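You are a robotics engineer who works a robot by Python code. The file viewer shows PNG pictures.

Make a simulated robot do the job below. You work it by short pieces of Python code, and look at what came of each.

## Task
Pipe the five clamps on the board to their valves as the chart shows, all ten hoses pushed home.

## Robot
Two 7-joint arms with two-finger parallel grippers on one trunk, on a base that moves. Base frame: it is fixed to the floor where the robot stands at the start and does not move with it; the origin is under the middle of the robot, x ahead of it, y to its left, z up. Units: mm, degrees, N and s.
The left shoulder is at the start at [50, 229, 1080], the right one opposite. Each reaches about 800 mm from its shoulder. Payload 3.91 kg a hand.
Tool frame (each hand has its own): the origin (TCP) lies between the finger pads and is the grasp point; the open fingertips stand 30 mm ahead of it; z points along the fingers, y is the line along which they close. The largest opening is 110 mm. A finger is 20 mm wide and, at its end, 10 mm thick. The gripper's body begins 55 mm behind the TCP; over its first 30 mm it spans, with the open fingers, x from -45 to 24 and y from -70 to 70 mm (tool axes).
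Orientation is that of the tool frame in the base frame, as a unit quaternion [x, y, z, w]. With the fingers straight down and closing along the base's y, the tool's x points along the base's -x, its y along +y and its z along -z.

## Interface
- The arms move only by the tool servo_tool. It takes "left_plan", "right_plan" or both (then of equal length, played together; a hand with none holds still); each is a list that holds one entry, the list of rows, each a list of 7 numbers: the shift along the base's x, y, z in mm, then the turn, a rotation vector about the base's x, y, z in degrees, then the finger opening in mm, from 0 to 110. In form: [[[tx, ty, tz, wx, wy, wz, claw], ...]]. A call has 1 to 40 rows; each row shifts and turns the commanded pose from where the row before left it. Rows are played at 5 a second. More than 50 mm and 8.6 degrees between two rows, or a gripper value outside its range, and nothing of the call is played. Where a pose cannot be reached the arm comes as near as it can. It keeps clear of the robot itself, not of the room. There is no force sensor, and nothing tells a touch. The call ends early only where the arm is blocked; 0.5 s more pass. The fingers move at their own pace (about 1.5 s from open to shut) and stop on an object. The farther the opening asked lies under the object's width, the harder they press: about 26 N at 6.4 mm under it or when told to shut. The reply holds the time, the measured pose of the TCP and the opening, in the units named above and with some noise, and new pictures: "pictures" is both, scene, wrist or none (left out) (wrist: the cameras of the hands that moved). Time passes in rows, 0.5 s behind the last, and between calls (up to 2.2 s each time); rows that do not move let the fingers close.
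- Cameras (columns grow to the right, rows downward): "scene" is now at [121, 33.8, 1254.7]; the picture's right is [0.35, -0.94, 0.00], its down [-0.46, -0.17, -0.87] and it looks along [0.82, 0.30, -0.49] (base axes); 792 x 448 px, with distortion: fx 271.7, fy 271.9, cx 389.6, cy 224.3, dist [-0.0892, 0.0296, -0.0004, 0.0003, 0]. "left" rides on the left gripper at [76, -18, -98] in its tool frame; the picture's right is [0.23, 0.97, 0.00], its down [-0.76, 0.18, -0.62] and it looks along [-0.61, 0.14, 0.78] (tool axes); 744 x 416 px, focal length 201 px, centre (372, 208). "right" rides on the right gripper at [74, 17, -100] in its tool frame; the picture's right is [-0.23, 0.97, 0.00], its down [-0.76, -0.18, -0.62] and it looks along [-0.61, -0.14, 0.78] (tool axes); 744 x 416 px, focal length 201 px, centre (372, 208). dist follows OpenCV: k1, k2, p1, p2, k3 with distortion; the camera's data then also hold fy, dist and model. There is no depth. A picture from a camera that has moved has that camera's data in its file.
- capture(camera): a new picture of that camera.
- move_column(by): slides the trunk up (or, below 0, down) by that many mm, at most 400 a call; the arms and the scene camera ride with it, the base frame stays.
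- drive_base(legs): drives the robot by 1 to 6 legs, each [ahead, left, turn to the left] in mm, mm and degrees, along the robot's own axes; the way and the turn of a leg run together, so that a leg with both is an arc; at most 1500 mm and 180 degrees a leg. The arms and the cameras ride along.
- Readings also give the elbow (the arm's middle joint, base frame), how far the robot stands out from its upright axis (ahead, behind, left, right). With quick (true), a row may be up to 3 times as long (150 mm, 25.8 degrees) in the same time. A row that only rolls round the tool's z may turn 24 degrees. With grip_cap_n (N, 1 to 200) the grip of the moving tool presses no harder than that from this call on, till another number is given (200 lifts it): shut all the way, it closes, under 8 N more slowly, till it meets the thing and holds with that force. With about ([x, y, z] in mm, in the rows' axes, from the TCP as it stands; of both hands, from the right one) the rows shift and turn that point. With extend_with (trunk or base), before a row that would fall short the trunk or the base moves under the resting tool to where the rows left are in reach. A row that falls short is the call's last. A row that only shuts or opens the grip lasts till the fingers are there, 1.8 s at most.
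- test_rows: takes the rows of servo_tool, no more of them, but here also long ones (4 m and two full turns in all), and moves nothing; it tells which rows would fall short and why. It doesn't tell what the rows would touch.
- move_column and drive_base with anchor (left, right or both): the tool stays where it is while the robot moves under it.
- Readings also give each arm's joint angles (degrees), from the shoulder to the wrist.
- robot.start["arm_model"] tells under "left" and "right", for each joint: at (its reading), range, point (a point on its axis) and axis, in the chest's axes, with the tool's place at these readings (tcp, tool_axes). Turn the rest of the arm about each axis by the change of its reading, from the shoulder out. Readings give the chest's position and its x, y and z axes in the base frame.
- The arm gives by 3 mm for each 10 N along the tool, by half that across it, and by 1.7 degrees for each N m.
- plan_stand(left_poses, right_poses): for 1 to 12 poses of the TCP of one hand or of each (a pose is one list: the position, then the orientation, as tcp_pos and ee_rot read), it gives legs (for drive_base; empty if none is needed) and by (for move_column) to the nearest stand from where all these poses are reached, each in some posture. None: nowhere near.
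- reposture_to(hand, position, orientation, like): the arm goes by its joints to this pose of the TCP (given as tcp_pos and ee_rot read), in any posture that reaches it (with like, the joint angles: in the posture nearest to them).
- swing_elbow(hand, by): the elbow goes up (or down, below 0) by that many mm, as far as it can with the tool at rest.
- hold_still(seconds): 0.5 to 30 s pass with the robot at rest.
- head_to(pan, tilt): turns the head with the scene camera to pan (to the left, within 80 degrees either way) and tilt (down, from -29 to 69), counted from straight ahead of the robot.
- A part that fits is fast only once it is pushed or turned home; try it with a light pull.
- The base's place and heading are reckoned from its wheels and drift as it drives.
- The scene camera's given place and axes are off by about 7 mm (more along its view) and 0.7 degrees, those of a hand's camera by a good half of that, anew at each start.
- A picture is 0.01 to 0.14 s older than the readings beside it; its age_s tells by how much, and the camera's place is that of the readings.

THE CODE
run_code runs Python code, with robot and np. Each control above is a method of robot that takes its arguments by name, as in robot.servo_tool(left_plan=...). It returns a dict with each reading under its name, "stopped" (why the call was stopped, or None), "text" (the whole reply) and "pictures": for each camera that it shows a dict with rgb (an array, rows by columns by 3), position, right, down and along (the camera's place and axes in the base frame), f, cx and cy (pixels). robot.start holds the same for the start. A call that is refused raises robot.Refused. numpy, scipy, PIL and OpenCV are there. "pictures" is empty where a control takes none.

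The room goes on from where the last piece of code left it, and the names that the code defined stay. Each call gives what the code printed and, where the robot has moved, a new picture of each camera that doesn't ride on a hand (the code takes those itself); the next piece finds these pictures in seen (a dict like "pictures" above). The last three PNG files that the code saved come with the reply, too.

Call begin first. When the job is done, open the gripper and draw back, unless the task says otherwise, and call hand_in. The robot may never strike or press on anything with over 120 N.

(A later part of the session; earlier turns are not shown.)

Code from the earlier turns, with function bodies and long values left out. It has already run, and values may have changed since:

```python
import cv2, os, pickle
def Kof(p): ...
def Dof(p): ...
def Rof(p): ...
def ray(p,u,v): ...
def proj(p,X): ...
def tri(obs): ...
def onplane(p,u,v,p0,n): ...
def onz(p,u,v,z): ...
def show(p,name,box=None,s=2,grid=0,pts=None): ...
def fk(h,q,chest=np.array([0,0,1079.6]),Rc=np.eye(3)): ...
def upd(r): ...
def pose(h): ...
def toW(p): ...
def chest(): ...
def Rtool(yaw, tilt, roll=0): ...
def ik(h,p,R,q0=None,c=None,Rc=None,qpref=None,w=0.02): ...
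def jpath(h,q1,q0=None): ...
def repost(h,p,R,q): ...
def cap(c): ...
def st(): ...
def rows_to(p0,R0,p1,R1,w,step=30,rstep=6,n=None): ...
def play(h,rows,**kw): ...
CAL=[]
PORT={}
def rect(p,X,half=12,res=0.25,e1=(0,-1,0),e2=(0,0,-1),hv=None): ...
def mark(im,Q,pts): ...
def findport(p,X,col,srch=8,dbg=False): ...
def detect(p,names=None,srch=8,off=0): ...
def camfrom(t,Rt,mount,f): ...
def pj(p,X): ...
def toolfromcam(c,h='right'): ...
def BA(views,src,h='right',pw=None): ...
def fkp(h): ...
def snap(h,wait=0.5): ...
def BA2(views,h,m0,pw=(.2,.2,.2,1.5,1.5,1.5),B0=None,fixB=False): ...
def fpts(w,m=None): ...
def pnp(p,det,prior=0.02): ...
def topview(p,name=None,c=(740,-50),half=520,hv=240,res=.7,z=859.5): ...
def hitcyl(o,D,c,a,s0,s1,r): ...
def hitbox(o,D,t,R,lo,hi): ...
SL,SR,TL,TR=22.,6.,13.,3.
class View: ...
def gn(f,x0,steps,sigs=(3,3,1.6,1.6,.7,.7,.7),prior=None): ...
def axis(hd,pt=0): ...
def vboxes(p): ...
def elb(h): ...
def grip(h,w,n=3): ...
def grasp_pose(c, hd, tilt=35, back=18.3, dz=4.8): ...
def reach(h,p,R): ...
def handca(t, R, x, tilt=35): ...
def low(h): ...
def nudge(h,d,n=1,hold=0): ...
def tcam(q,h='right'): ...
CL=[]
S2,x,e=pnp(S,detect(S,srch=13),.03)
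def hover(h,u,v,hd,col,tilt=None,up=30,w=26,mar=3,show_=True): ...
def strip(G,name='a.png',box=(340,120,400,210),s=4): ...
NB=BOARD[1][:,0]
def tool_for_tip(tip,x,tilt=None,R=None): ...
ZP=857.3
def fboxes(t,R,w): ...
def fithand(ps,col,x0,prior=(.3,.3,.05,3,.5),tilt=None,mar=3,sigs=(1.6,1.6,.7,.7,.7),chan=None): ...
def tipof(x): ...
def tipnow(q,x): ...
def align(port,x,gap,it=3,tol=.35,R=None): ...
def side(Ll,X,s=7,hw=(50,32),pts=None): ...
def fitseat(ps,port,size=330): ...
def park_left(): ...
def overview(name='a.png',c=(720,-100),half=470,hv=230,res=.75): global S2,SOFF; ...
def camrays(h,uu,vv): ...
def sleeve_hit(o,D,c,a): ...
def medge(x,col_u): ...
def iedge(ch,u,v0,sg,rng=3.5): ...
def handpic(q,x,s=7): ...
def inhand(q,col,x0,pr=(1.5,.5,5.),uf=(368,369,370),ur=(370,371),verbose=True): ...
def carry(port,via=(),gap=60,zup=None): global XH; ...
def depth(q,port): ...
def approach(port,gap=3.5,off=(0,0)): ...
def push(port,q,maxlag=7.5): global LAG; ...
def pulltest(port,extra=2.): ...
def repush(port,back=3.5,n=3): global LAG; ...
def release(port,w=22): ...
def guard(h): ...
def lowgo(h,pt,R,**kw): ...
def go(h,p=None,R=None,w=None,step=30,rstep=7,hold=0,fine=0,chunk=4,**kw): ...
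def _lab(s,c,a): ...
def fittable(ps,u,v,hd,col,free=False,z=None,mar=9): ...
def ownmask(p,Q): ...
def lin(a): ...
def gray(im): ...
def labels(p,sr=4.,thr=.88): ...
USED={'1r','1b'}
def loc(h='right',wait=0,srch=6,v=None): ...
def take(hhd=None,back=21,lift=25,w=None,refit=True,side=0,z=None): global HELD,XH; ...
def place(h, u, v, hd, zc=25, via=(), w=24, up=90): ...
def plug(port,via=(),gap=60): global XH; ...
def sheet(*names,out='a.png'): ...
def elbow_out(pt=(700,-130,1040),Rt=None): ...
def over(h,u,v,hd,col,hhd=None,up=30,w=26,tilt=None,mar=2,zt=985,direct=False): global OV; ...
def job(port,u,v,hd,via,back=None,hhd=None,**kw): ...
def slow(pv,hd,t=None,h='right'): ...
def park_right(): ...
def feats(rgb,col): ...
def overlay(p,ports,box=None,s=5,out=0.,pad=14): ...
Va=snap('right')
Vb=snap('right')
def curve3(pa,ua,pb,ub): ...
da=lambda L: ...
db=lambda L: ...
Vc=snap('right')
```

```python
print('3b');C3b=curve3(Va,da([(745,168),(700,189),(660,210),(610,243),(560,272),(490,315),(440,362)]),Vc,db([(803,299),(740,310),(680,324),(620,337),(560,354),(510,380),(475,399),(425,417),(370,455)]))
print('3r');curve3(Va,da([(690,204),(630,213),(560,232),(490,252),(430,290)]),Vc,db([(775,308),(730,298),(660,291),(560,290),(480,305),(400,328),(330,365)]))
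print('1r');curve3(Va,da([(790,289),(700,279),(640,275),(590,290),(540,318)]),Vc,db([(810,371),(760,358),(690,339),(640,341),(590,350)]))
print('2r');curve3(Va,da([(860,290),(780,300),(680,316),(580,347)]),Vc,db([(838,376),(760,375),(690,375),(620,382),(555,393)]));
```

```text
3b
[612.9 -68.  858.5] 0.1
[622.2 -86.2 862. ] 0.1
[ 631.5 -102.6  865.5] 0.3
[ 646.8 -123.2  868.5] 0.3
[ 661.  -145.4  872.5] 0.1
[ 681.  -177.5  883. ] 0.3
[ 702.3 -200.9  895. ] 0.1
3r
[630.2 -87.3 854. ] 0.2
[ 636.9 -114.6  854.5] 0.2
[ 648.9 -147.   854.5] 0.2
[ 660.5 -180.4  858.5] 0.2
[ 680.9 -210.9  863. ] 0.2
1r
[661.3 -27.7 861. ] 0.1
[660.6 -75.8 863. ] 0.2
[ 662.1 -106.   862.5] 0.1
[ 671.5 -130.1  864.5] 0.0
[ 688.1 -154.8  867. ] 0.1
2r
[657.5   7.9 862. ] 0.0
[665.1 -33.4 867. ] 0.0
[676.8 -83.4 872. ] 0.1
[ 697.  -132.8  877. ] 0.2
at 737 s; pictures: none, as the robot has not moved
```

```python
go('right',[600,-280,1000],Rtool(10,35),w=60);go('right',[540,-385,930],Rtool(0,35));Va=snap('right');st()
go('right',[560,-330,930],Rtool(-40,35));Vc=snap('right')
show(np.hstack([np.array(show(v,None,box=(220,0,520,220),s=2.2,grid=50)) for v in(Va,Vc)]),'a.png',s=1)
```

```text
left [ 648.4  259.  1132.6] z [ 0.77 -0.   -0.64] w 25.6 q [65.6, 60.2, -56.7, 128.3, 43.9, -81.8, 60.3] elb [ 359.  506. 1169.]
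right [ 538.7 -384.5  928.6] z [ 0.57 -0.   -0.82] w 59.8 q [-14.6, 26.3, 25.4, 125.0, 35.8, -82.5, -3.2] elb [ 157. -358.  961.]
t 745.8 out [526.0, 295.0, 558.0, 461.0] base [140.7, 63.9, 17.6] chest [ 154.5   18.  1229.7]
at 749 s; pictures: scene, a.png
```

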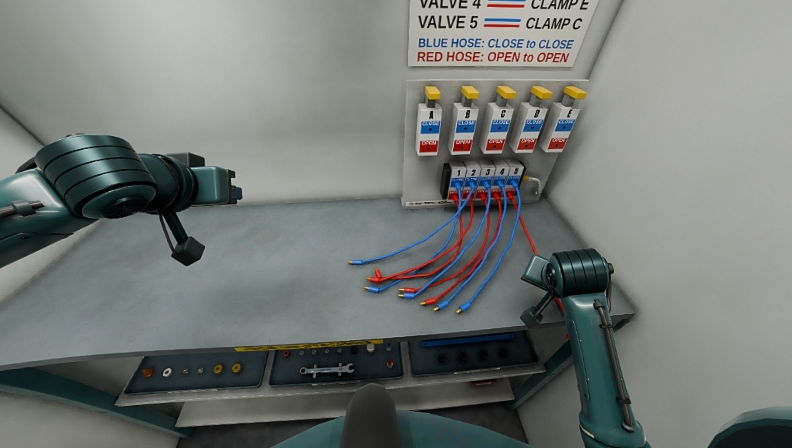

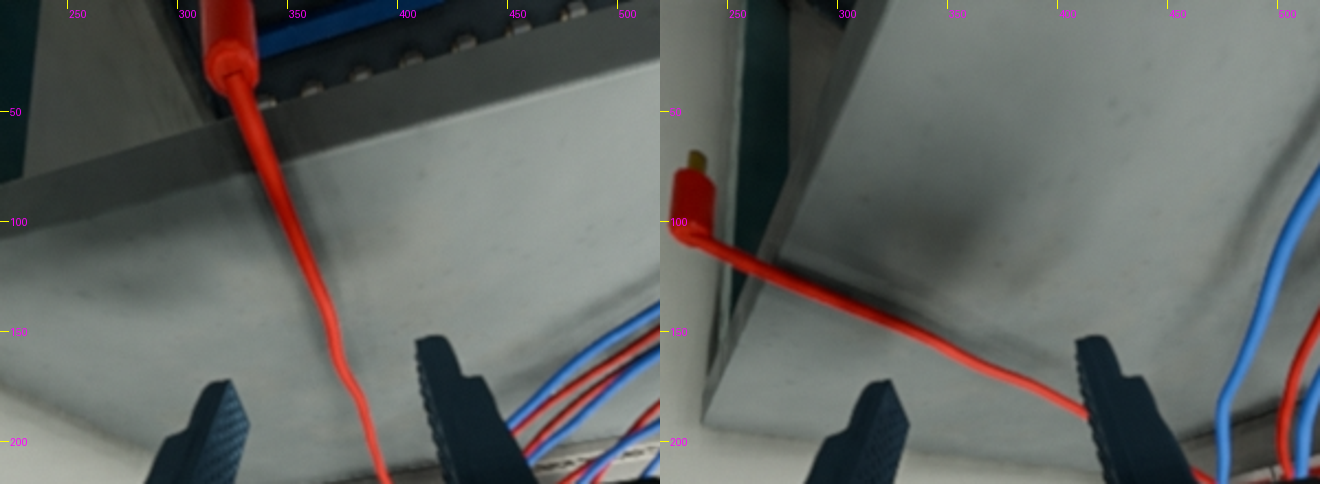

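```python
d1=lambda L:[(x/2.2+220-.5,y/2.2-.5) for x,y in L];d2=lambda L:[((x-660)/2.2+220-.5,y/2.2-.5) for x,y in L]
print('joint',tri([(Va,*d1([(233,72)])[0]),(Vc,*d2([(693,235)])[0])]))
C5=curve3(Va,d1([(245,110),(270,180),(300,255),(327,320),(345,375),(365,420)]),Vc,d2([(700,238),(780,277),(860,311),(930,340),(990,372),(1030,385),(1085,412)]))
print('edge',onz(Va,*d1([(290,160)])[0],851.3),onz(Va,*d1([(640,68)])[0],851.3),onz(Vc,*d2([(780,245)])[0],851.3))
```

```text
joint (array([ 493.85, -387.26,  846.82]), [array([ 0.01, -0.21]), array([0.1 , 0.12])])
[ 501.  -387.2  850. ] 1.9
[ 520.4 -387.3  852. ] 0.2
[ 547.4 -385.9  857. ] 0.1
[ 581.  -384.   862.5] 0.1
[ 615.8 -383.4  871.5] 0.2
[ 661.7 -380.5  879. ] 0.2
edge [ 516.56 -379.87  851.3 ] [ 518.35 -285.32  851.3 ] [ 517.19 -372.53  851.3 ]
at 749 s; pictures: none, as the robot has not moved
```

```python
R=Rtool(0,22)
lowgo('right',[567,-384.6,895],R,w=24);lowgo('right',[567,-384.6,865],R,step=12,fine=1);lowgo('right',[567,-384.6,851.8],R,step=5,hold=1)
g0=snap('right',0);print(grip('right',0))
lowgo('right',[570,-384,912],R,step=10);g1=snap('right',0);print(g1['w'])
lowgo('right',[592,-305,908],Rtool(-45,22),step=10,rstep=4);g2=snap('right');print(g2['w'])
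show(np.hstack([np.array(show(v,None,box=(270,0,470,220),s=2)) for v in(g0,g1,g2)]),'a.png',s=1)
```

```text
5.1
5.1
5.2
at 762 s; pictures: scene, a.png
```

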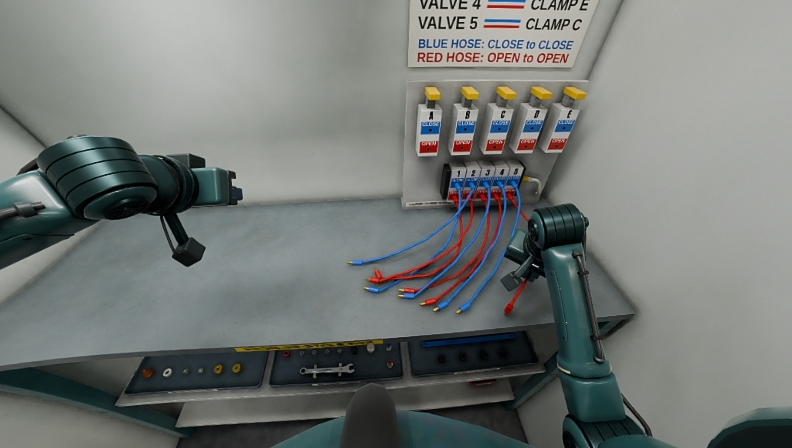

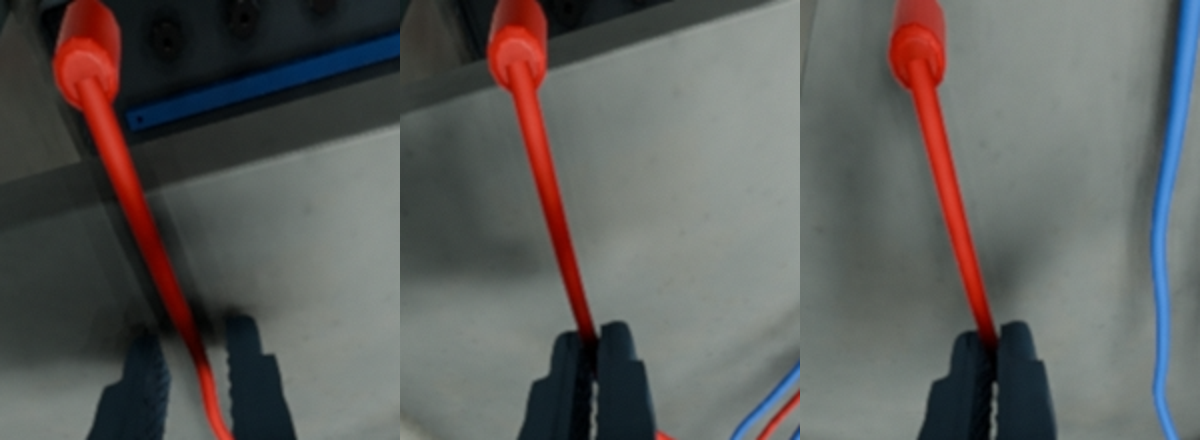

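```python
R=Rtool(-62,22)
lowgo('right',[598,-312,900],R,step=10,rstep=4);lowgo('right',[610,-335,860],R,step=6,hold=1);grip('right',26,2)
nudge('right',[0,0,40],3);nudge('right',[0,0,50],2);st()
park_right();overview('b.png',c=(700,-150),half=330,hv=220,res=.6)
```

```text
left [ 649.3  258.2 1132.9] z [ 0.77  0.   -0.64] w 25.6 q [65.5, 60.2, -56.7, 128.3, 43.8, -81.7, 60.3] elb [ 356.  511. 1173.]
right [ 610.6 -334.3  980.4] z [ 0.18 -0.32 -0.93] w 26.3 q [27.0, -6.0, 16.6, 110.2, -31.8, -115.1, 29.4] elb [ 365. -183.  966.]
t 769.1 out [526.0, 295.0, 557.0, 383.0] base [140.7, 63.9, 17.6] chest [ 153.6   16.9 1230.5]
at 773 s; pictures: scene, b.png
```

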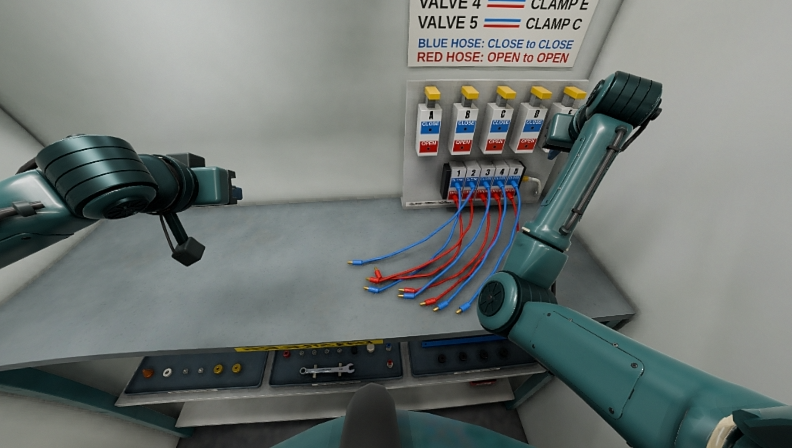

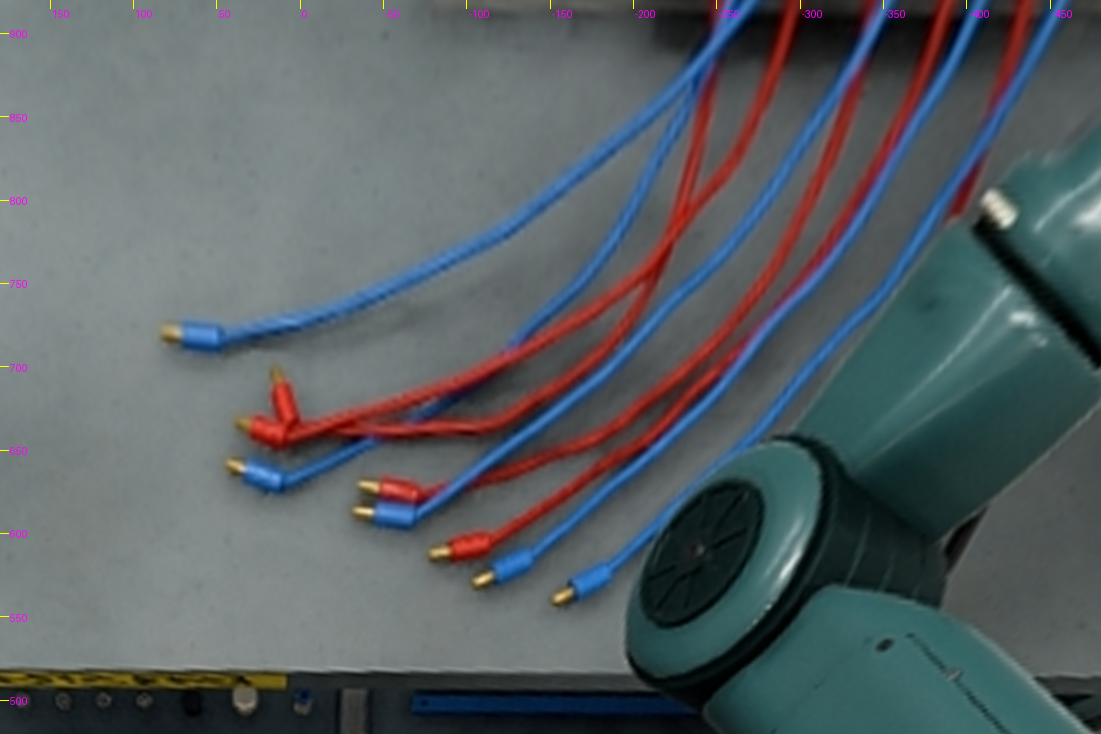

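```python
elbow_out((690,-130,1060))
go('right',[600,-230,1000],Rtool(50,20),w=70);V=snap('right');st()
topview(V,'b.png',c=(610,-220),half=160,hv=105,res=.33,z=ZP)
```

```text
[  41.   20.  -37.  113.    8. -103.   48.] [ 413. -302. 1017.]
[47.8, 26.7, -46.3, 113.4, 16.1, -101.1, 57.9] [ 427. -334. 1051.]
left [ 649.3  258.7 1132.2] z [ 0.77 -0.   -0.64] w 25.6 q [65.5, 60.2, -56.7, 128.3, 43.8, -81.7, 60.3] elb [ 356.  510. 1172.]
right [ 600.4 -230.5  998.3] z [ 0.23  0.26 -0.94] w 69.9 q [23.8, 30.3, -6.4, 115.1, 50.9, -112.0, -21.4] elb [ 334. -363.  991.]
t 786.5 out [526.0, 295.0, 558.0, 450.0] base [140.7, 63.9, 17.6] chest [ 153.7   16.7 1230.5]
at 787 s; pictures: scene, b.png
```

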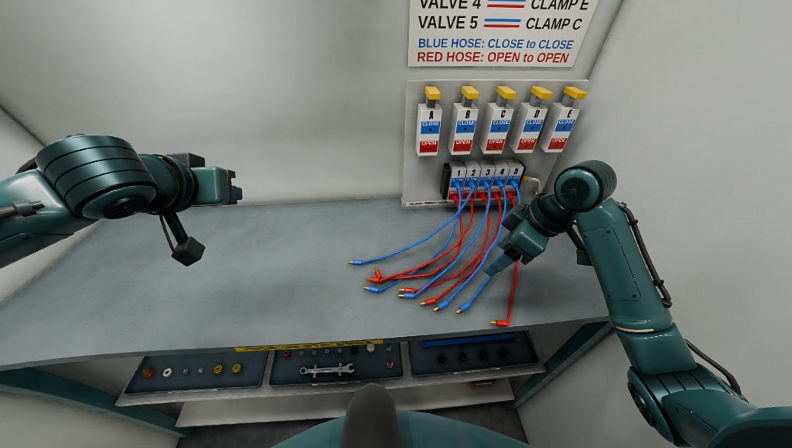

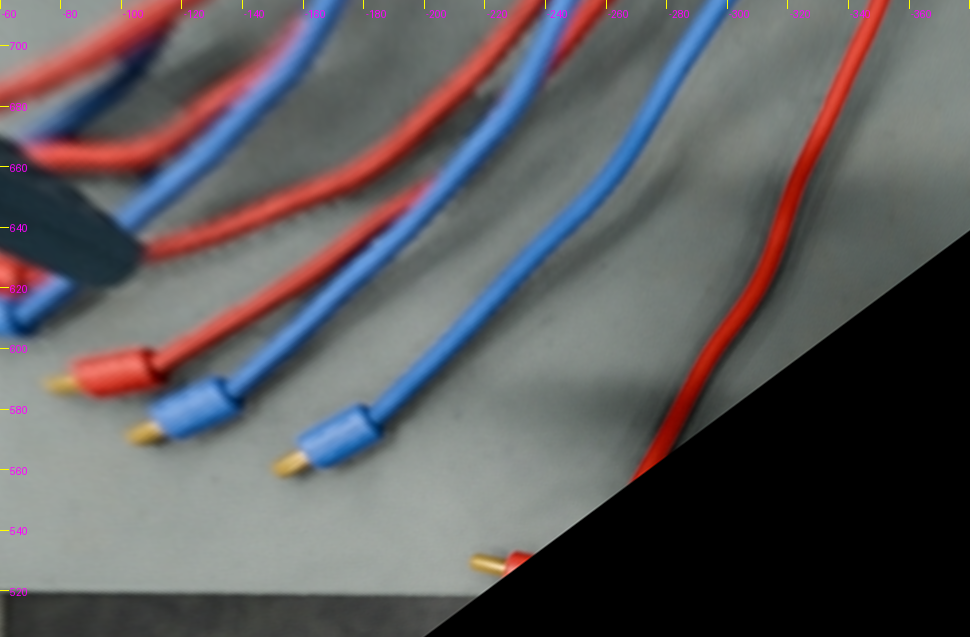

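```python
print(reach('right',*grasp_pose([527,-228,ZP],82,30)))
go('right',[535,-245,950],Rtool(70,33),w=26)
print(over('right',527,-228,82,'r',direct=True));st()
```

```text
(array([ -1.,  35.,   2., 111.,  65., -95., -65.]), np.float64(0.0), array([ 222., -391.,  977.]))
fit [ 527.  -231.6  857.4] 79.4 164
False
left [ 649.4  258.8 1132.1] z [ 0.77 -0.   -0.64] w 25.6 q [65.4, 60.2, -56.7, 128.3, 43.7, -81.7, 60.4] elb [ 357.  507. 1172.]
right [ 523.  -254.5  911.8] z [ 0.07  0.5  -0.86] w 25.8 q [0.6, 31.1, 7.2, 113.8, 64.1, -103.8, -64.4] elb [ 232. -375.  965.]
t 792.3 out [526.0, 295.0, 558.0, 454.0] base [140.7, 63.9, 17.6] chest [ 154.3   15.5 1230.5]
at 792 s; pictures: scene, b.png
```

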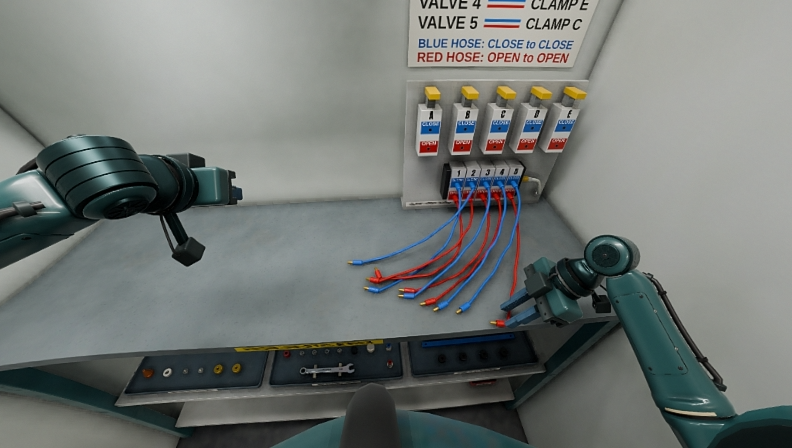

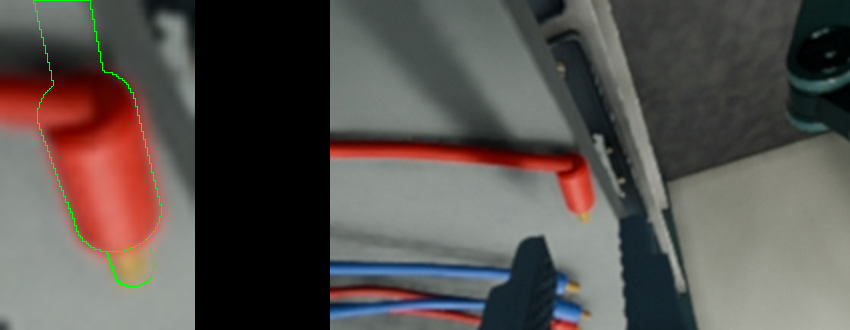

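```python
def fittable(ps,u,v,hd,col,free=False,z=None,mar=9):
    z=ZP if z is None else z
    Vs=[View(p,np.array([u,v,z]),axis(hd),col,vboxes(p),mar) for p in ps]
    def ca(x):
        a=axis(x[2],x[5] if free else .7)
        for V in Vs: V.hose=axis(x[2]+x[3],0)
        return np.array([x[0],x[1],x[4] if free else z])+a*SL/2,a
    a=axis(hd);x0=[u-a[0]*SL/2,v-a[1]*SL/2,hd,0]+([z,0] if free else [])
    f=lambda x,sg:np.concatenate([V.res(*ca(x),sg) for V in Vs])
    x0[3]=min(range(-90,91,10),key=lambda k:np.sum(f(np.r_[x0[:3],k,x0[4:]],3)**2))
    x,e=gn(f,x0,[.3,.3,1.2,2,.3,1.2][:len(x0)],prior=[.01,.01,.01,.02,.1,.05][:len(x0)])
    c,a=ca(x);return c,a,x,e,np.hstack([V.pic(c,a) for V in Vs])
if over('right',527,-230,80,'r',direct=True): take(back=20.5);sheet('b.png','a.png')
```

```text
fit [ 528.  -230.8  857.4] 77.5 16
refit [ 528.7 -229.4  857.4] 77.7 10
low [ 523.3 -249.8  849.8] want [ 524.3 -249.4  849.7]
w 11.4 11.4
inhand [20.5  7.8 21.1] tip [33.5 18.3  0.4] F 194.4/40 195.3/7 184.9/5 R 162.3/153 162.8/151 res 1.4
at 799 s; pictures: scene, a.png
```

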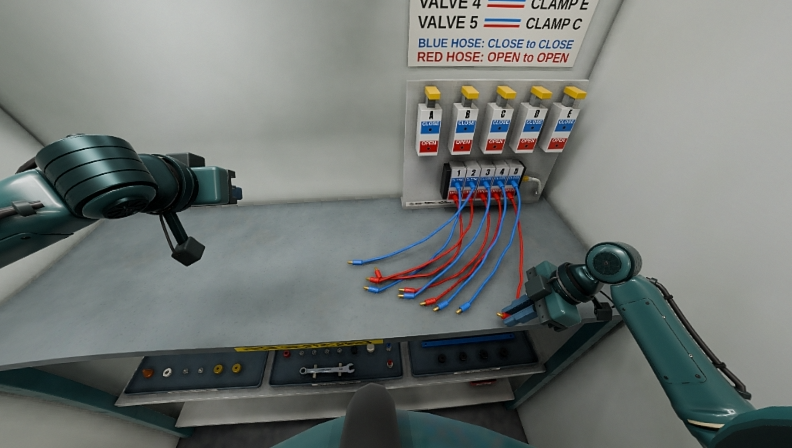

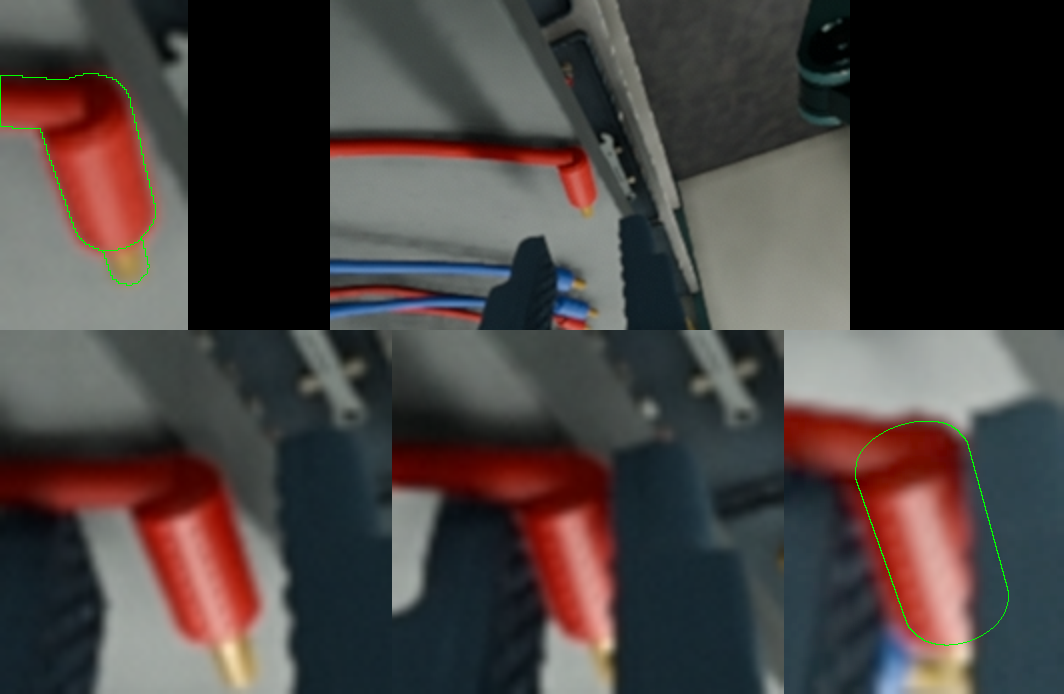

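```python
print(reach('right',*grasp_pose([580,-285,ZP],100,30)))
place('right',578,-290,98,zc=14,via=[([550,-300,915],85)],up=40)
V=snap('right');topview(V,'a.png',c=(590,-300),half=110,hv=75,res=.3,z=ZP);st()
```

```text
(array([  18.,   36.,   -2.,   86.,   66., -106.,  -92.]), np.float64(0.0), array([ 305., -391.,  996.]))
w 11.4
left [ 649.3  258.7 1132.1] z [ 0.77 -0.   -0.64] w 25.6 q [65.4, 60.2, -56.7, 128.3, 43.7, -81.7, 60.4] elb [ 358.  508. 1170.]
right [ 579.4 -318.6  921.9] z [-0.07  0.49 -0.87] w 23.4 q [18.8, 45.8, -7.8, 90.5, 78.0, -102.2, -84.6] elb [ 299. -432. 1030.]
t 808.4 out [526.0, 295.0, 558.0, 514.0] base [140.7, 63.9, 17.6] chest [ 155.6   17.5 1230.7]
at 808 s; pictures: scene, a.png
```

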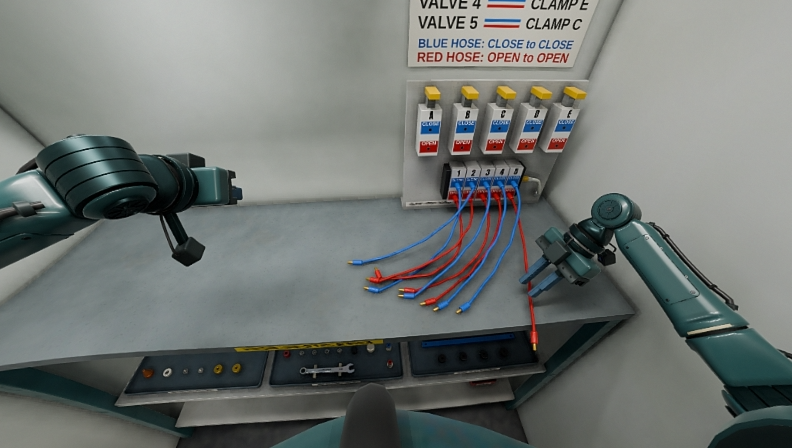

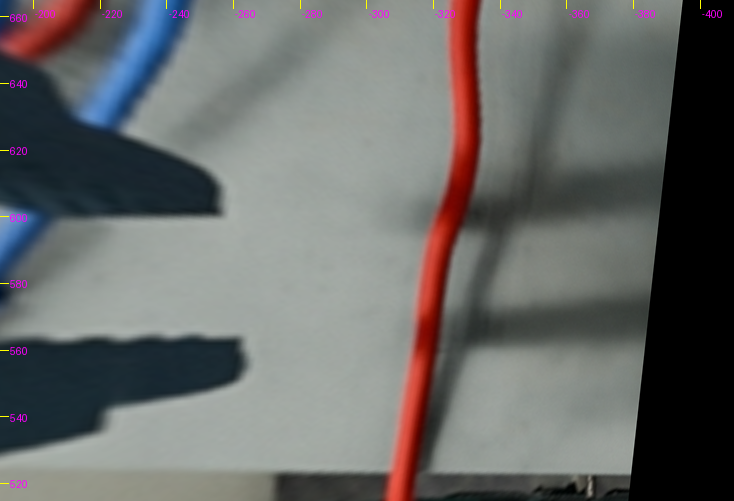

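```python
Vc=V
upd(robot.swing_elbow(hand='right',by=-40))
go('right',[560,-325,940],Rtool(45,33));go('right',[540,-322,930],Rtool(-8,35));Va=snap('right')
def trace(p,col,rows,u0,win=14):
    F=feats(p['rgb'],col)[...,0];out=[]
    for v in rows:
        a=int(u0-win);w=F[v,a:a+2*win];w=w*(w>.4);u0=a+(w*np.arange(len(w))).sum()/w.sum();out.append((u0,v))
    return out
show(np.hstack([np.array(show(v,None,box=(220,0,520,220),s=2.2,grid=50)) for v in(Va,Vc)]),'a.png',s=1)
```

```text
at 821 s; pictures: scene, a.png
```

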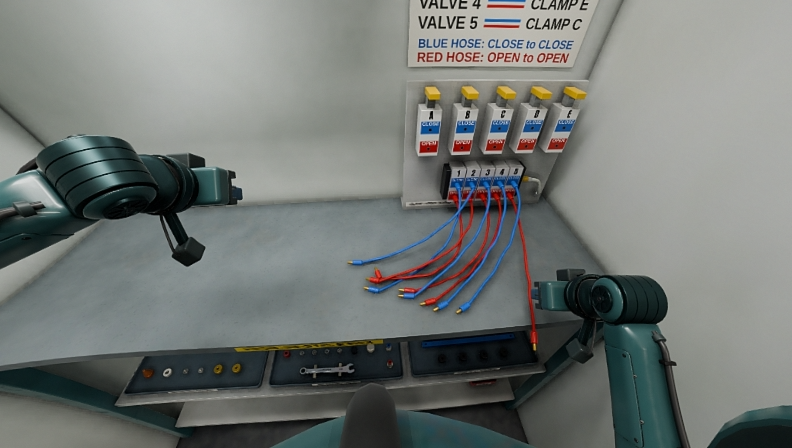

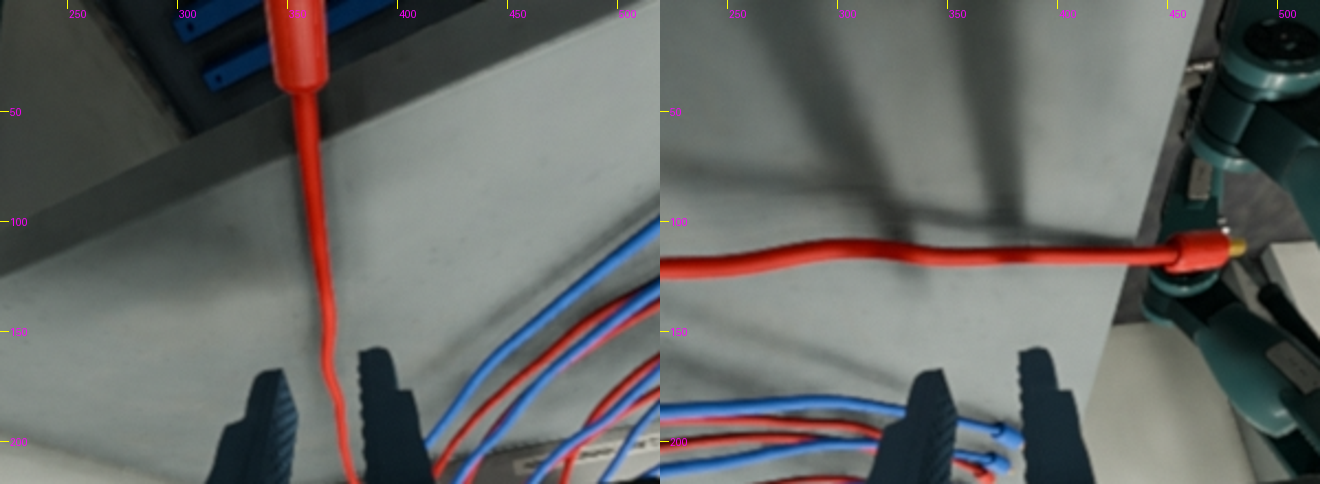

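```python
C5=curve3(Va,d1([(305,100),(312,180),(322,260),(330,320),(328,360)]),Vc,d2([(1175,255),(1100,256),(1000,256),(930,254),(860,248),(780,256),(700,267)]))
Vs=[View(p,np.array([478,-305,842.]),axis(172,-25),'r',vboxes(p),12) for p in(Va,Vc)]
def ca(x):
    a=axis(x[3],x[4])
    for V in Vs: V.hose=axis(172,-6)
    return x[:3]+a*SL,a
x,e=gn(lambda x,sg:np.concatenate([V.res(*ca(x),sg) for V in Vs]),[498,-308,851,172,-25],[.3,.3,.3,1.2,1.2],prior=[.01]*5);print(x,e)
show(np.hstack([V.pic(*ca(x)) for V in Vs]),'a.png',s=1)
for t in(5,-5,15):
    print(t,ik('right',np.array([495,-307,870.]),Rtool(x[3],t),q0=np.array([0,30,0,110,60,-100,-150.]),qpref=np.array([0,25,0,110,40,-90,-150.])))
```

```text
[ 504.9 -304.6  853.5] 0.3
[ 523.7 -310.7  857. ] 0.3
[ 551.8 -318.6  860.5] 0.2
[ 583.2 -327.2  863.5] 0.2
[ 607.6 -337.6  867.5] 0.3
[ 504.95 -306.4   853.96  156.53  -14.93] 493.63201465820566
5 (array([   0.71,   36.02,   -3.72,  114.67,   41.84, -112.  , -136.75]), np.float64(0.0020229728039569705), array([ 231.5 , -393.95,  979.89]))
-5 (array([  -5.23,   28.66,    1.77,  121.22,   28.12, -108.85, -142.99]), np.float64(0.0005520065303817954), array([ 203.22, -362.18,  958.71]))
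15 (array([   7.68,   43.2 ,  -12.13,  107.15,   56.24, -112.  , -131.85]), np.float64(0.0029086267140087207), array([ 258.62, -421.55, 1006.9 ]))
at 821 s; pictures: a.png
```

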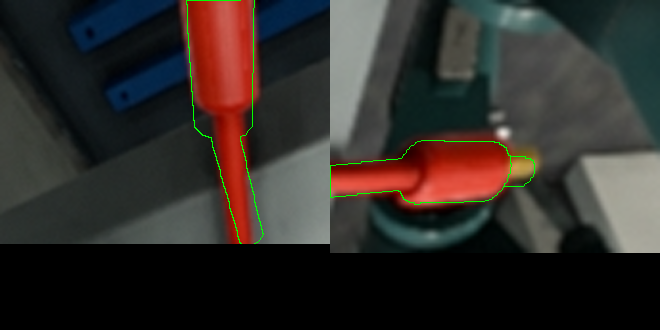

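```python
R=Rtool(-15,22);g=np.array([557,-320.1,0])
lowgo('right',g+[0,0,895],R,w=24);lowgo('right',g+[0,0,866],R,step=12,fine=1);lowgo('right',g+[0,0,852],R,step=5,hold=1)
print(grip('right',0));lowgo('right',g+[0,0,880],R,step=10)
R=Rtool(-36,22);lowgo('right',[594,-248,878],R,step=10,rstep=4);lowgo('right',[594,-248,853.5],R,step=6,hold=1);g1=snap('right',0);grip('right',20,2)
nudge('right',[0,0,40],3);nudge('right',[0,0,30],2)
go('right',[560,-235,950],Rtool(20,30));V=snap('right');st()
topview(V,'a.png',c=(570,-200),half=110,hv=75,res=.3,z=ZP)
```

```text
5.2
left [ 649.4  258.8 1132.2] z [ 0.77  0.   -0.64] w 25.6 q [65.4, 60.2, -56.7, 128.3, 43.7, -81.7, 60.4] elb [ 356.  507. 1171.]
right [ 558.6 -233.9  951.9] z [ 0.47  0.17 -0.87] w 20.1 q [1.2, 11.6, 7.0, 130.4, 23.7, -102.8, -12.4] elb [ 234. -278.  927.]
t 836.8 out [526.0, 295.0, 558.0, 347.0] base [140.7, 63.9, 17.6] chest [ 154.6   15.7 1231.1]
at 837 s; pictures: scene, a.png
```

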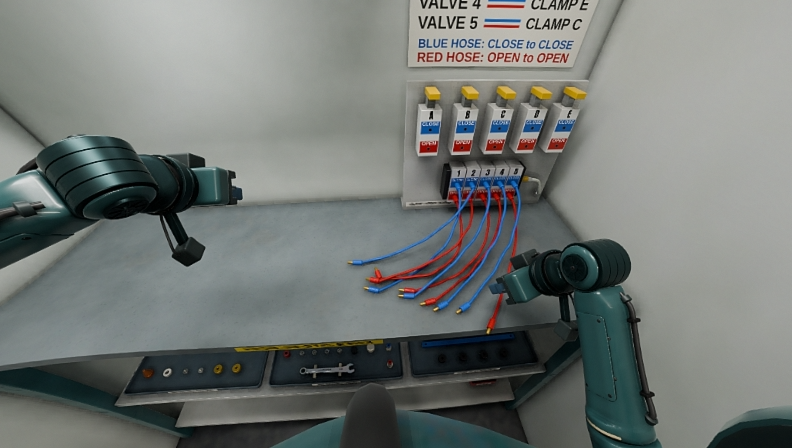

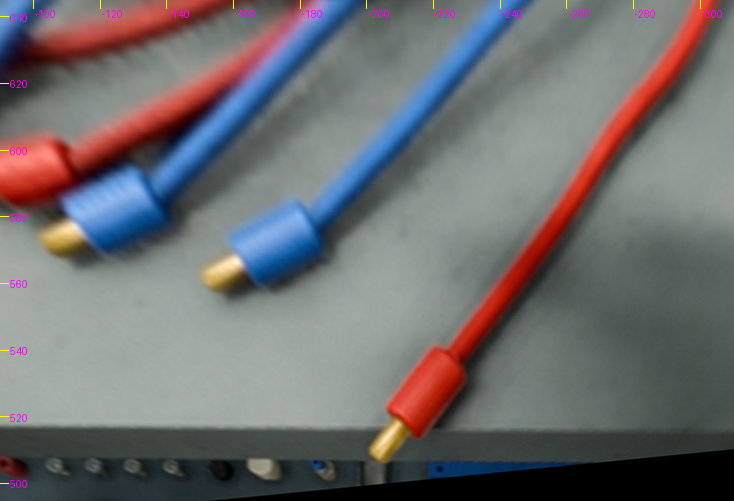

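```python
for hd in(145,135,125): print(hd,ik('right',*grasp_pose([518,-212,ZP],hd,30),q0=np.array([20,35,-20,95,70,-105,-110.]),qpref=np.array([20,20,-20,95,50,-90,-110.])))
go('right',[545,-235,940],Rtool(80,32),w=26);st()
go('right',[545,-232,925],Rtool(120,30));st()
```

```text
145 (array([  27.56,   38.08,  -30.  ,   91.76,   73.35, -112.  , -112.26]), np.float64(0.0021228953484244144), array([ 339.56, -394.86, 1017.3 ]))
135 (array([  21.9 ,   36.39,  -21.54,   94.34,   70.95, -112.  , -105.44]), np.float64(0.0018013601683775165), array([ 320.36, -389.73, 1002.45]))
125 (array([  16.5 ,   33.89,  -13.41,   97.39,   67.98, -112.  ,  -98.8 ]), np.float64(0.0014848153565570903), array([ 300.79, -380.92,  987.4 ]))
left [ 649.5  258.5 1132.2] z [ 0.77  0.   -0.64] w 25.6 q [65.4, 60.2, -56.7, 128.3, 43.7, -81.7, 60.4] elb [ 359.  508. 1170.]
right [ 545.3 -233.3  939.7] z [ 0.09  0.52 -0.85] w 26.2 q [7.2, 30.9, 3.6, 113.7, 65.4, -104.7, -57.5] elb [ 264. -373.  968.]
t 840.6 out [526.0, 295.0, 558.0, 454.0] base [140.7, 63.9, 17.6] chest [ 154.6   15.5 1231. ]
left [ 649.4  258.6 1132.2] z [ 0.77  0.   -0.64] w 25.6 q [65.5, 60.2, -56.7, 128.3, 43.8, -81.7, 60.4] elb [ 358.  509. 1169.]
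right [ 546.5 -231.1  923.4] z [-0.25  0.44 -0.86] w 26.2 q [20.7, 36.9, -14.0, 99.6, 74.3, -112.1, -89.7] elb [ 316. -393. 1003.]
t 845.9 out [526.0, 295.0, 558.0, 481.0] base [140.7, 63.9, 17.6] chest [ 155.3   16.8 1230.5]
at 846 s; pictures: scene
```

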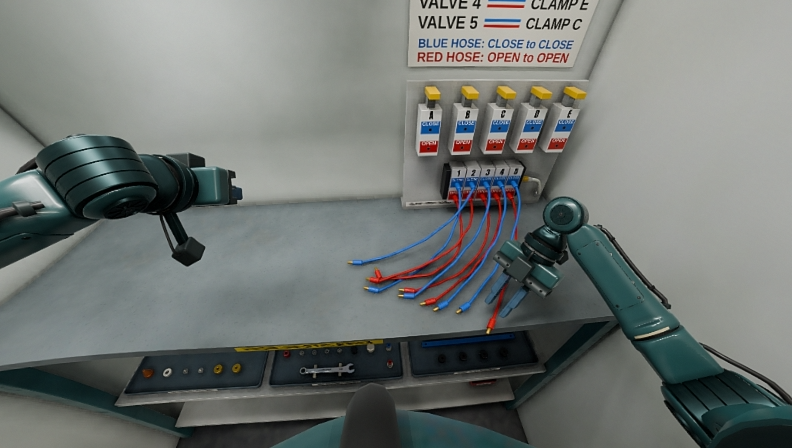

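```python
EL=-420
def guard(h):
    e=elb(h)
    if h=='right' and e[1]<EL:
        upd(robot.swing_elbow(hand=h,by=-float(min(70,max(20,(EL+15-e[1])*1.2)))));e2=elb(h)
        if e[1]<-435: print('elbow in',e.round(),e2.round())
        if e2[1]<-450: raise Exception('elbow near wall')
    elif e[2]<965 and e[0]>420:
        upd(robot.swing_elbow(hand=h,by=35));print('elbow up',e.round(),elb(h).round())
if over('right',518,-212,145,'r',hhd=133,direct=True,up=25): take(hhd=135,back=20.5,lift=20);sheet('b.png','a.png')
st()
```

```text
fit [ 518.8 -211.2  857.4] 143.1 72
refit [ 518.4 -210.3  857.4] 144.1 82
low [ 534.5 -222.4  849.9] want [ 534.6 -222.8  849.7]
w 11.7 11.7
inhand [20.5  7.4  0. ] tip [33.5  7.4  0.4] F 187.3/14 187.9/14 193.9/4 R 162.7/11 163.6/8 res 0.0
left [ 649.4  258.6 1132.2] z [ 0.77 -0.   -0.64] w 25.6 q [65.5, 60.2, -56.7, 128.3, 43.8, -81.7, 60.3] elb [ 357.  507. 1171.]
right [ 540.  -228.4  901. ] z [-0.35  0.35 -0.86] w 11.7 q [31.7, 47.1, -37.9, 95.3, 84.4, -102.0, -101.1] elb [ 340. -429. 1051.]
t 853.7 out [526.0, 295.0, 558.0, 522.0] base [140.7, 63.9, 17.6] chest [ 154.    17.3 1230.9]
at 854 s; pictures: scene, a.png
```

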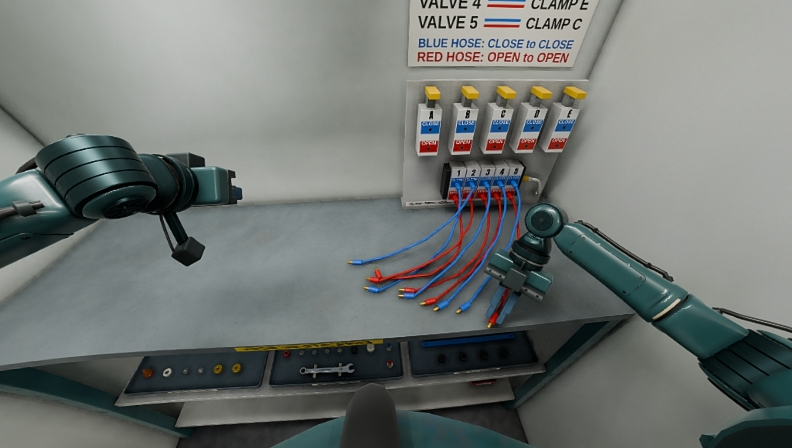

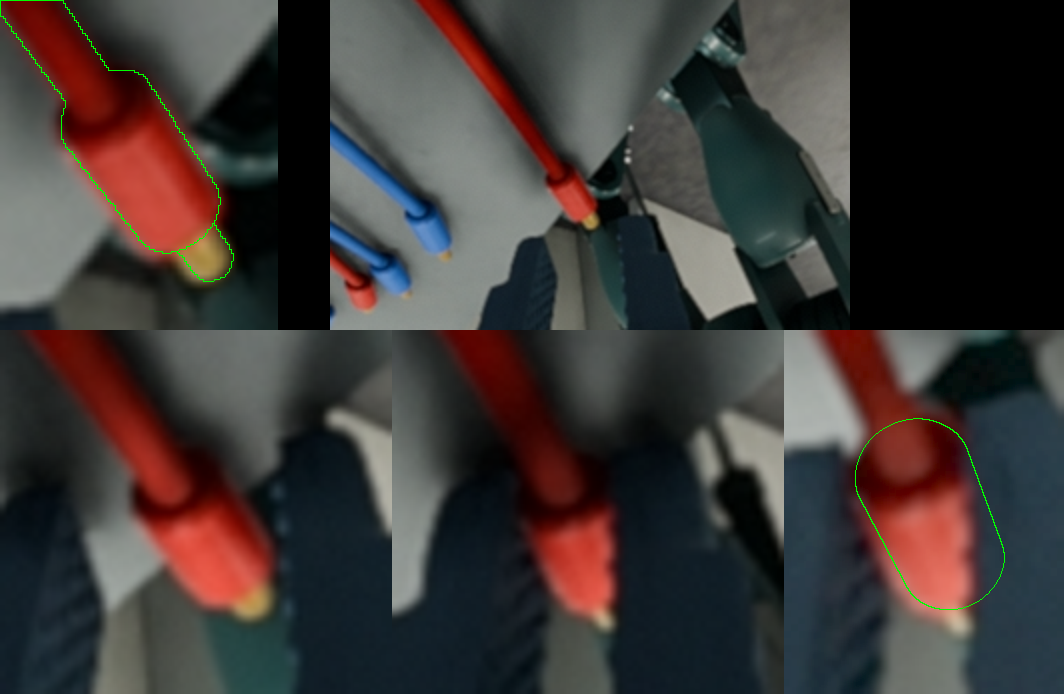

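```python
XH=np.array([20,7.4,0,.4,0])
def route(via):
    for pv,hd,t in via: slow(pv,hd,t)
route([([570,-215,935],110,33),([640,-190,1010],70,38),([715,-230,1095],25,36)])
carry('Cr',via=[([760,-295,1105],0)]);st()
```

```text
inhand [19.7  7.2 -2.2] tip [32.7  6.1  0.4] F 187.6/39 188.0/35 188.4/28 R 162.2/170 162.8/167 res 0.2
n 36
left [ 649.3  258.7 1132.2] z [ 0.77 -0.   -0.64] w 25.6 q [65.5, 60.2, -56.7, 128.3, 43.8, -81.7, 60.3] elb [ 358.  508. 1168.]
right [ 773.5 -296.1 1099.9] z [ 0.5  -0.   -0.86] w 11.7 q [56.1, 32.3, -23.0, 83.8, 37.7, -97.7, 16.6] elb [ 440. -367. 1097.]
t 871.7 out [641.0, 295.0, 558.0, 457.0] base [140.7, 63.9, 17.6] chest [ 154.3   16.4 1230. ]
at 872 s; pictures: scene, a.png
```

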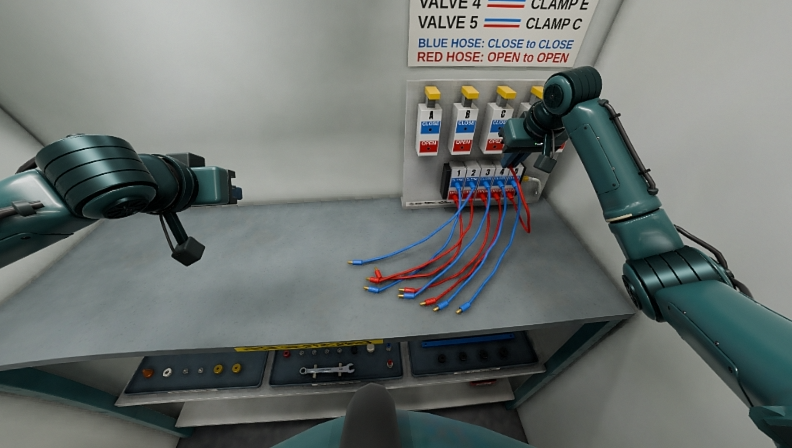

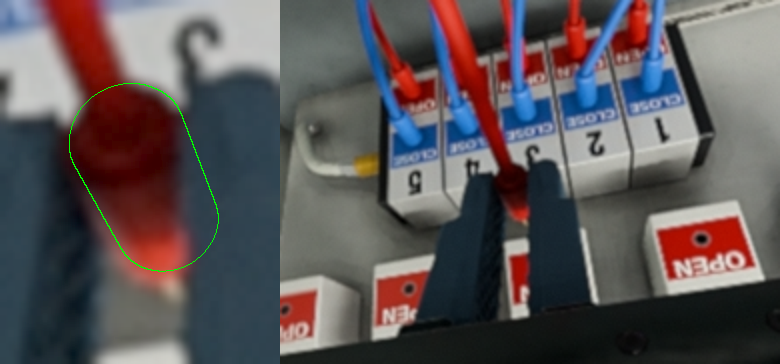

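```python
ims=[]
for v in(CL[6],CL[7],CL[3],CAL[9]):
    v=dict(v);q=pnp(v,v['det'],.003)[0]
    X=[PORT['Bb']+[du,dv,dz] for du,dv,dz in((0,0,0),(0,20,70),(0,-20,70),(-15,20,70),(-15,-20,70))]
    uv=proj(q,X);c=proj(q,PORT['Bb']+[0,0,55])[0];ims.append((q,c))
show(np.hstack([np.array(show(q,None,box=(int(c[0])-45,int(c[1])-45,int(c[0])+45,int(c[1])+45),s=4,grid=20)) for q,c in ims]),'a.png',s=1)
Sx=cap('scene');show(S2,'b.png',box=(410,70,610,160),s=5,grid=10)
print([q['position'].round() for q,c in ims])
```

```text
[array([ 637.,   22., 1151.]), array([ 610.,   24., 1133.]), array([ 647.,   12., 1194.]), array([ 669., -258., 1212.])]
at 872 s; pictures: a.png, b.png
```

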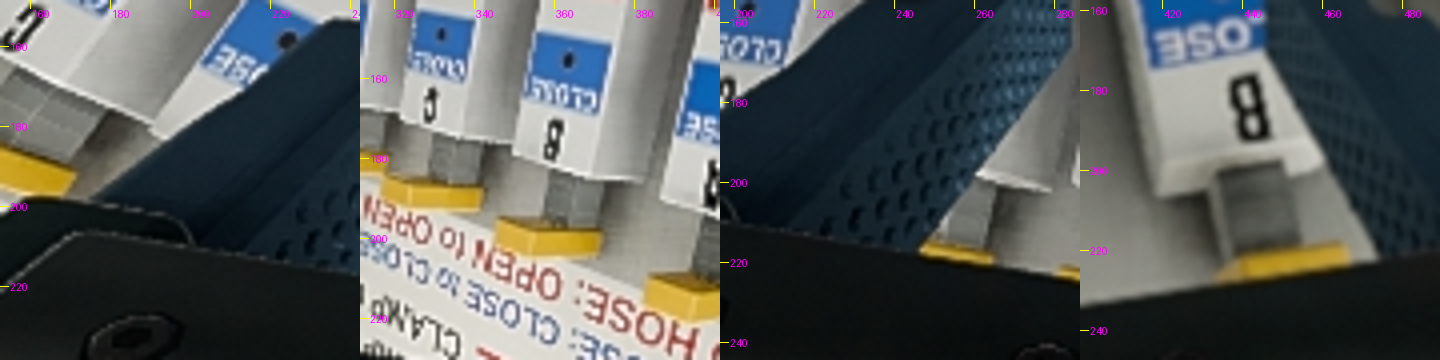

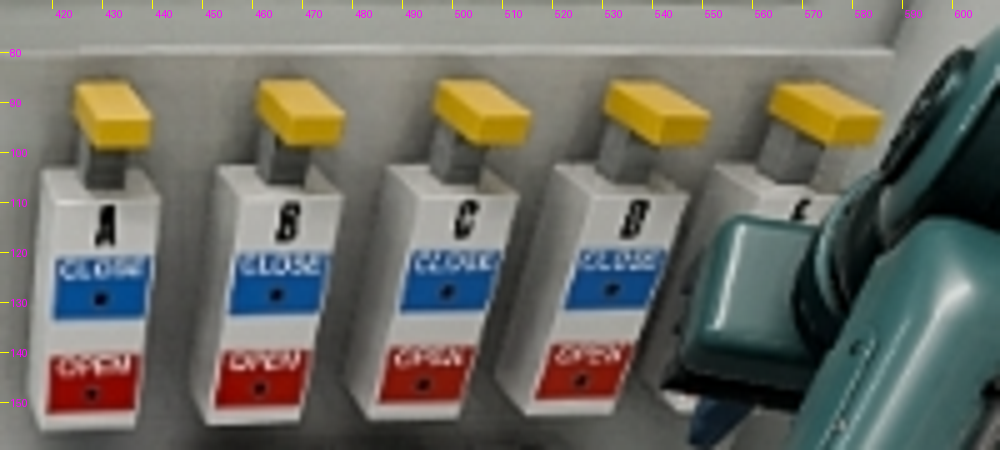

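```python
q=ims[1][0]
for a,b in(((467.2,92),(353.3,204.5)),((478,92),(345.3,203.3)),((467,98.3),(353.3,197.5)),((477.3,98.3),(345,196.7))): print(tri([(S2,*a),(q,*b)]))
print(PORT['Bb'])
for port in('Br','Bb'):
    p,R=tool_for_tip(PORT[port]+NB*12.3,np.array([19.5,7.3,0,.4,0]))
    print(port,[(p+R@np.array([x,0,z]))[[0,2]].round() .tolist() for x,z in((-45,-55),(-45,-85),(-48,-120),(-10,-55),(24,-55))])
# own gripper seen from the left hand, for its real outline
go('left',[690,-20,1130],Rtool(-55,60));Ll=snap('left');t,R=fkp('right')
show(Ll,'a.png',box=(150,40,560,260),s=3,pts=pj(Ll,[t+R@np.array([x,70,z]) for x in(-45,24) for z in(-55,-85)]))
```

```text
(array([ 862.69, -203.39, 1209.12]), [array([0.54, 0.61]), array([0.64, 0.76])])
(array([ 861.68, -224.6 , 1211.13]), [array([-0.28, -0.33]), array([-0.33, -0.39])])
(array([ 860.08, -204.21, 1196.85]), [array([0.51, 0.61]), array([0.63, 0.77])])
(array([ 857.87, -224.32, 1199.07]), [array([-0.2 , -0.24]), array([-0.24, -0.29])])
[ 874.98 -215.14 1124.  ]
Br [[860.0, 1170.0], [845.0, 1196.0], [830.0, 1228.0], [830.0, 1152.0], [800.0, 1135.0]]
Bb [[860.0, 1218.0], [845.0, 1244.0], [830.0, 1276.0], [830.0, 1200.0], [800.0, 1183.0]]
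at 876 s; pictures: scene, a.png
```

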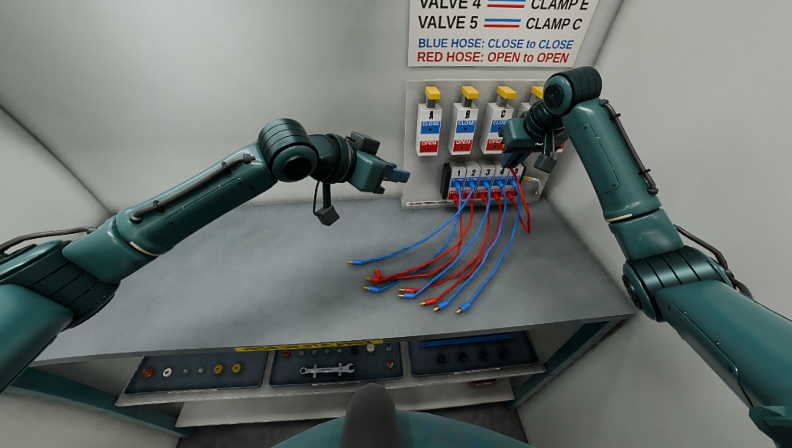

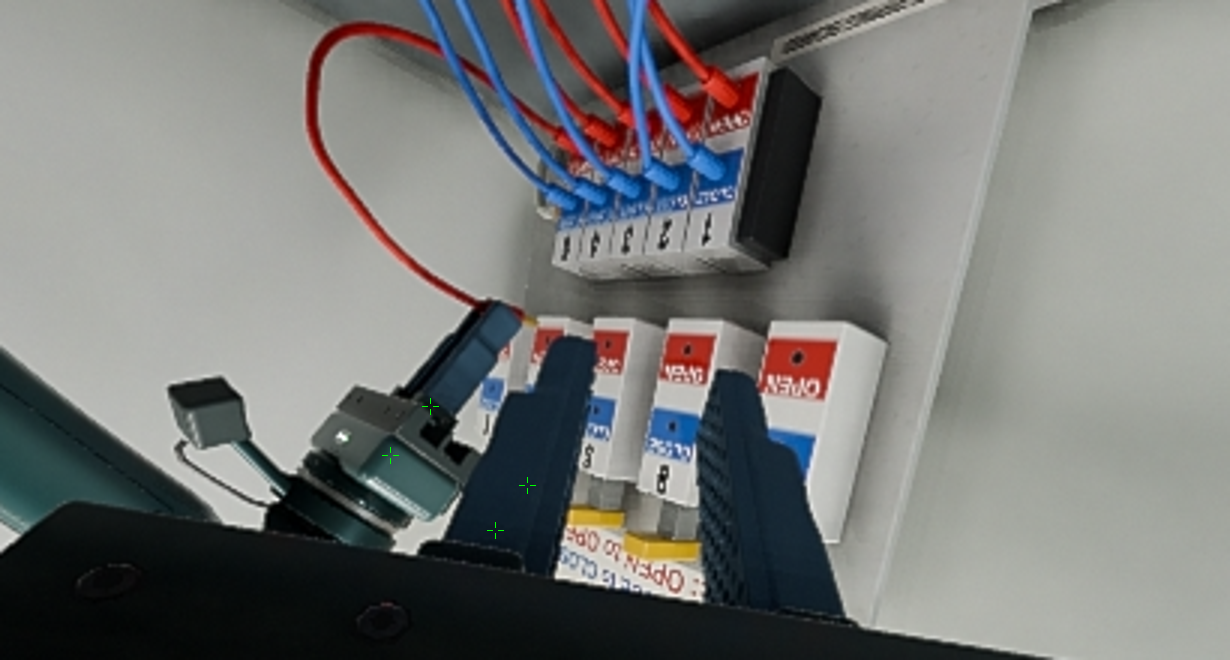

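```python
XH[2]=-1.2
def seat(port):
    q=approach(port);ok=push(port,q);os.replace('a.png','b.png')
    if not ok: return False
    if pulltest(port,2.5)>1: print('pulled out?');return False
    release(port);USED.add(port);sheet('b.png','a.png');return True
park_left()
if seat('Cr'): park_right();overview('b.png',c=(700,-150),half=330,hv=220,res=.7)
```

```text
align Cr err [-0.03 -0.41 -0.14] n 45 it 2
-0.5>-0.2(0.7,0.4) 2.5>1.0(0.1,-0.4) 5.5>2.6(0.1,-0.4) 8.5>5.5(0.1,-0.4) 11.5>7.0(0.1,-0.4) 14.5>10.3(0.0,-0.4) 16.5>11.5(0.0,-0.3) 18.5>11.5(0.0,-0.4)
pull: 11.5 -> 11.4
n 60
at 893 s; pictures: scene, a.png, b.png
```

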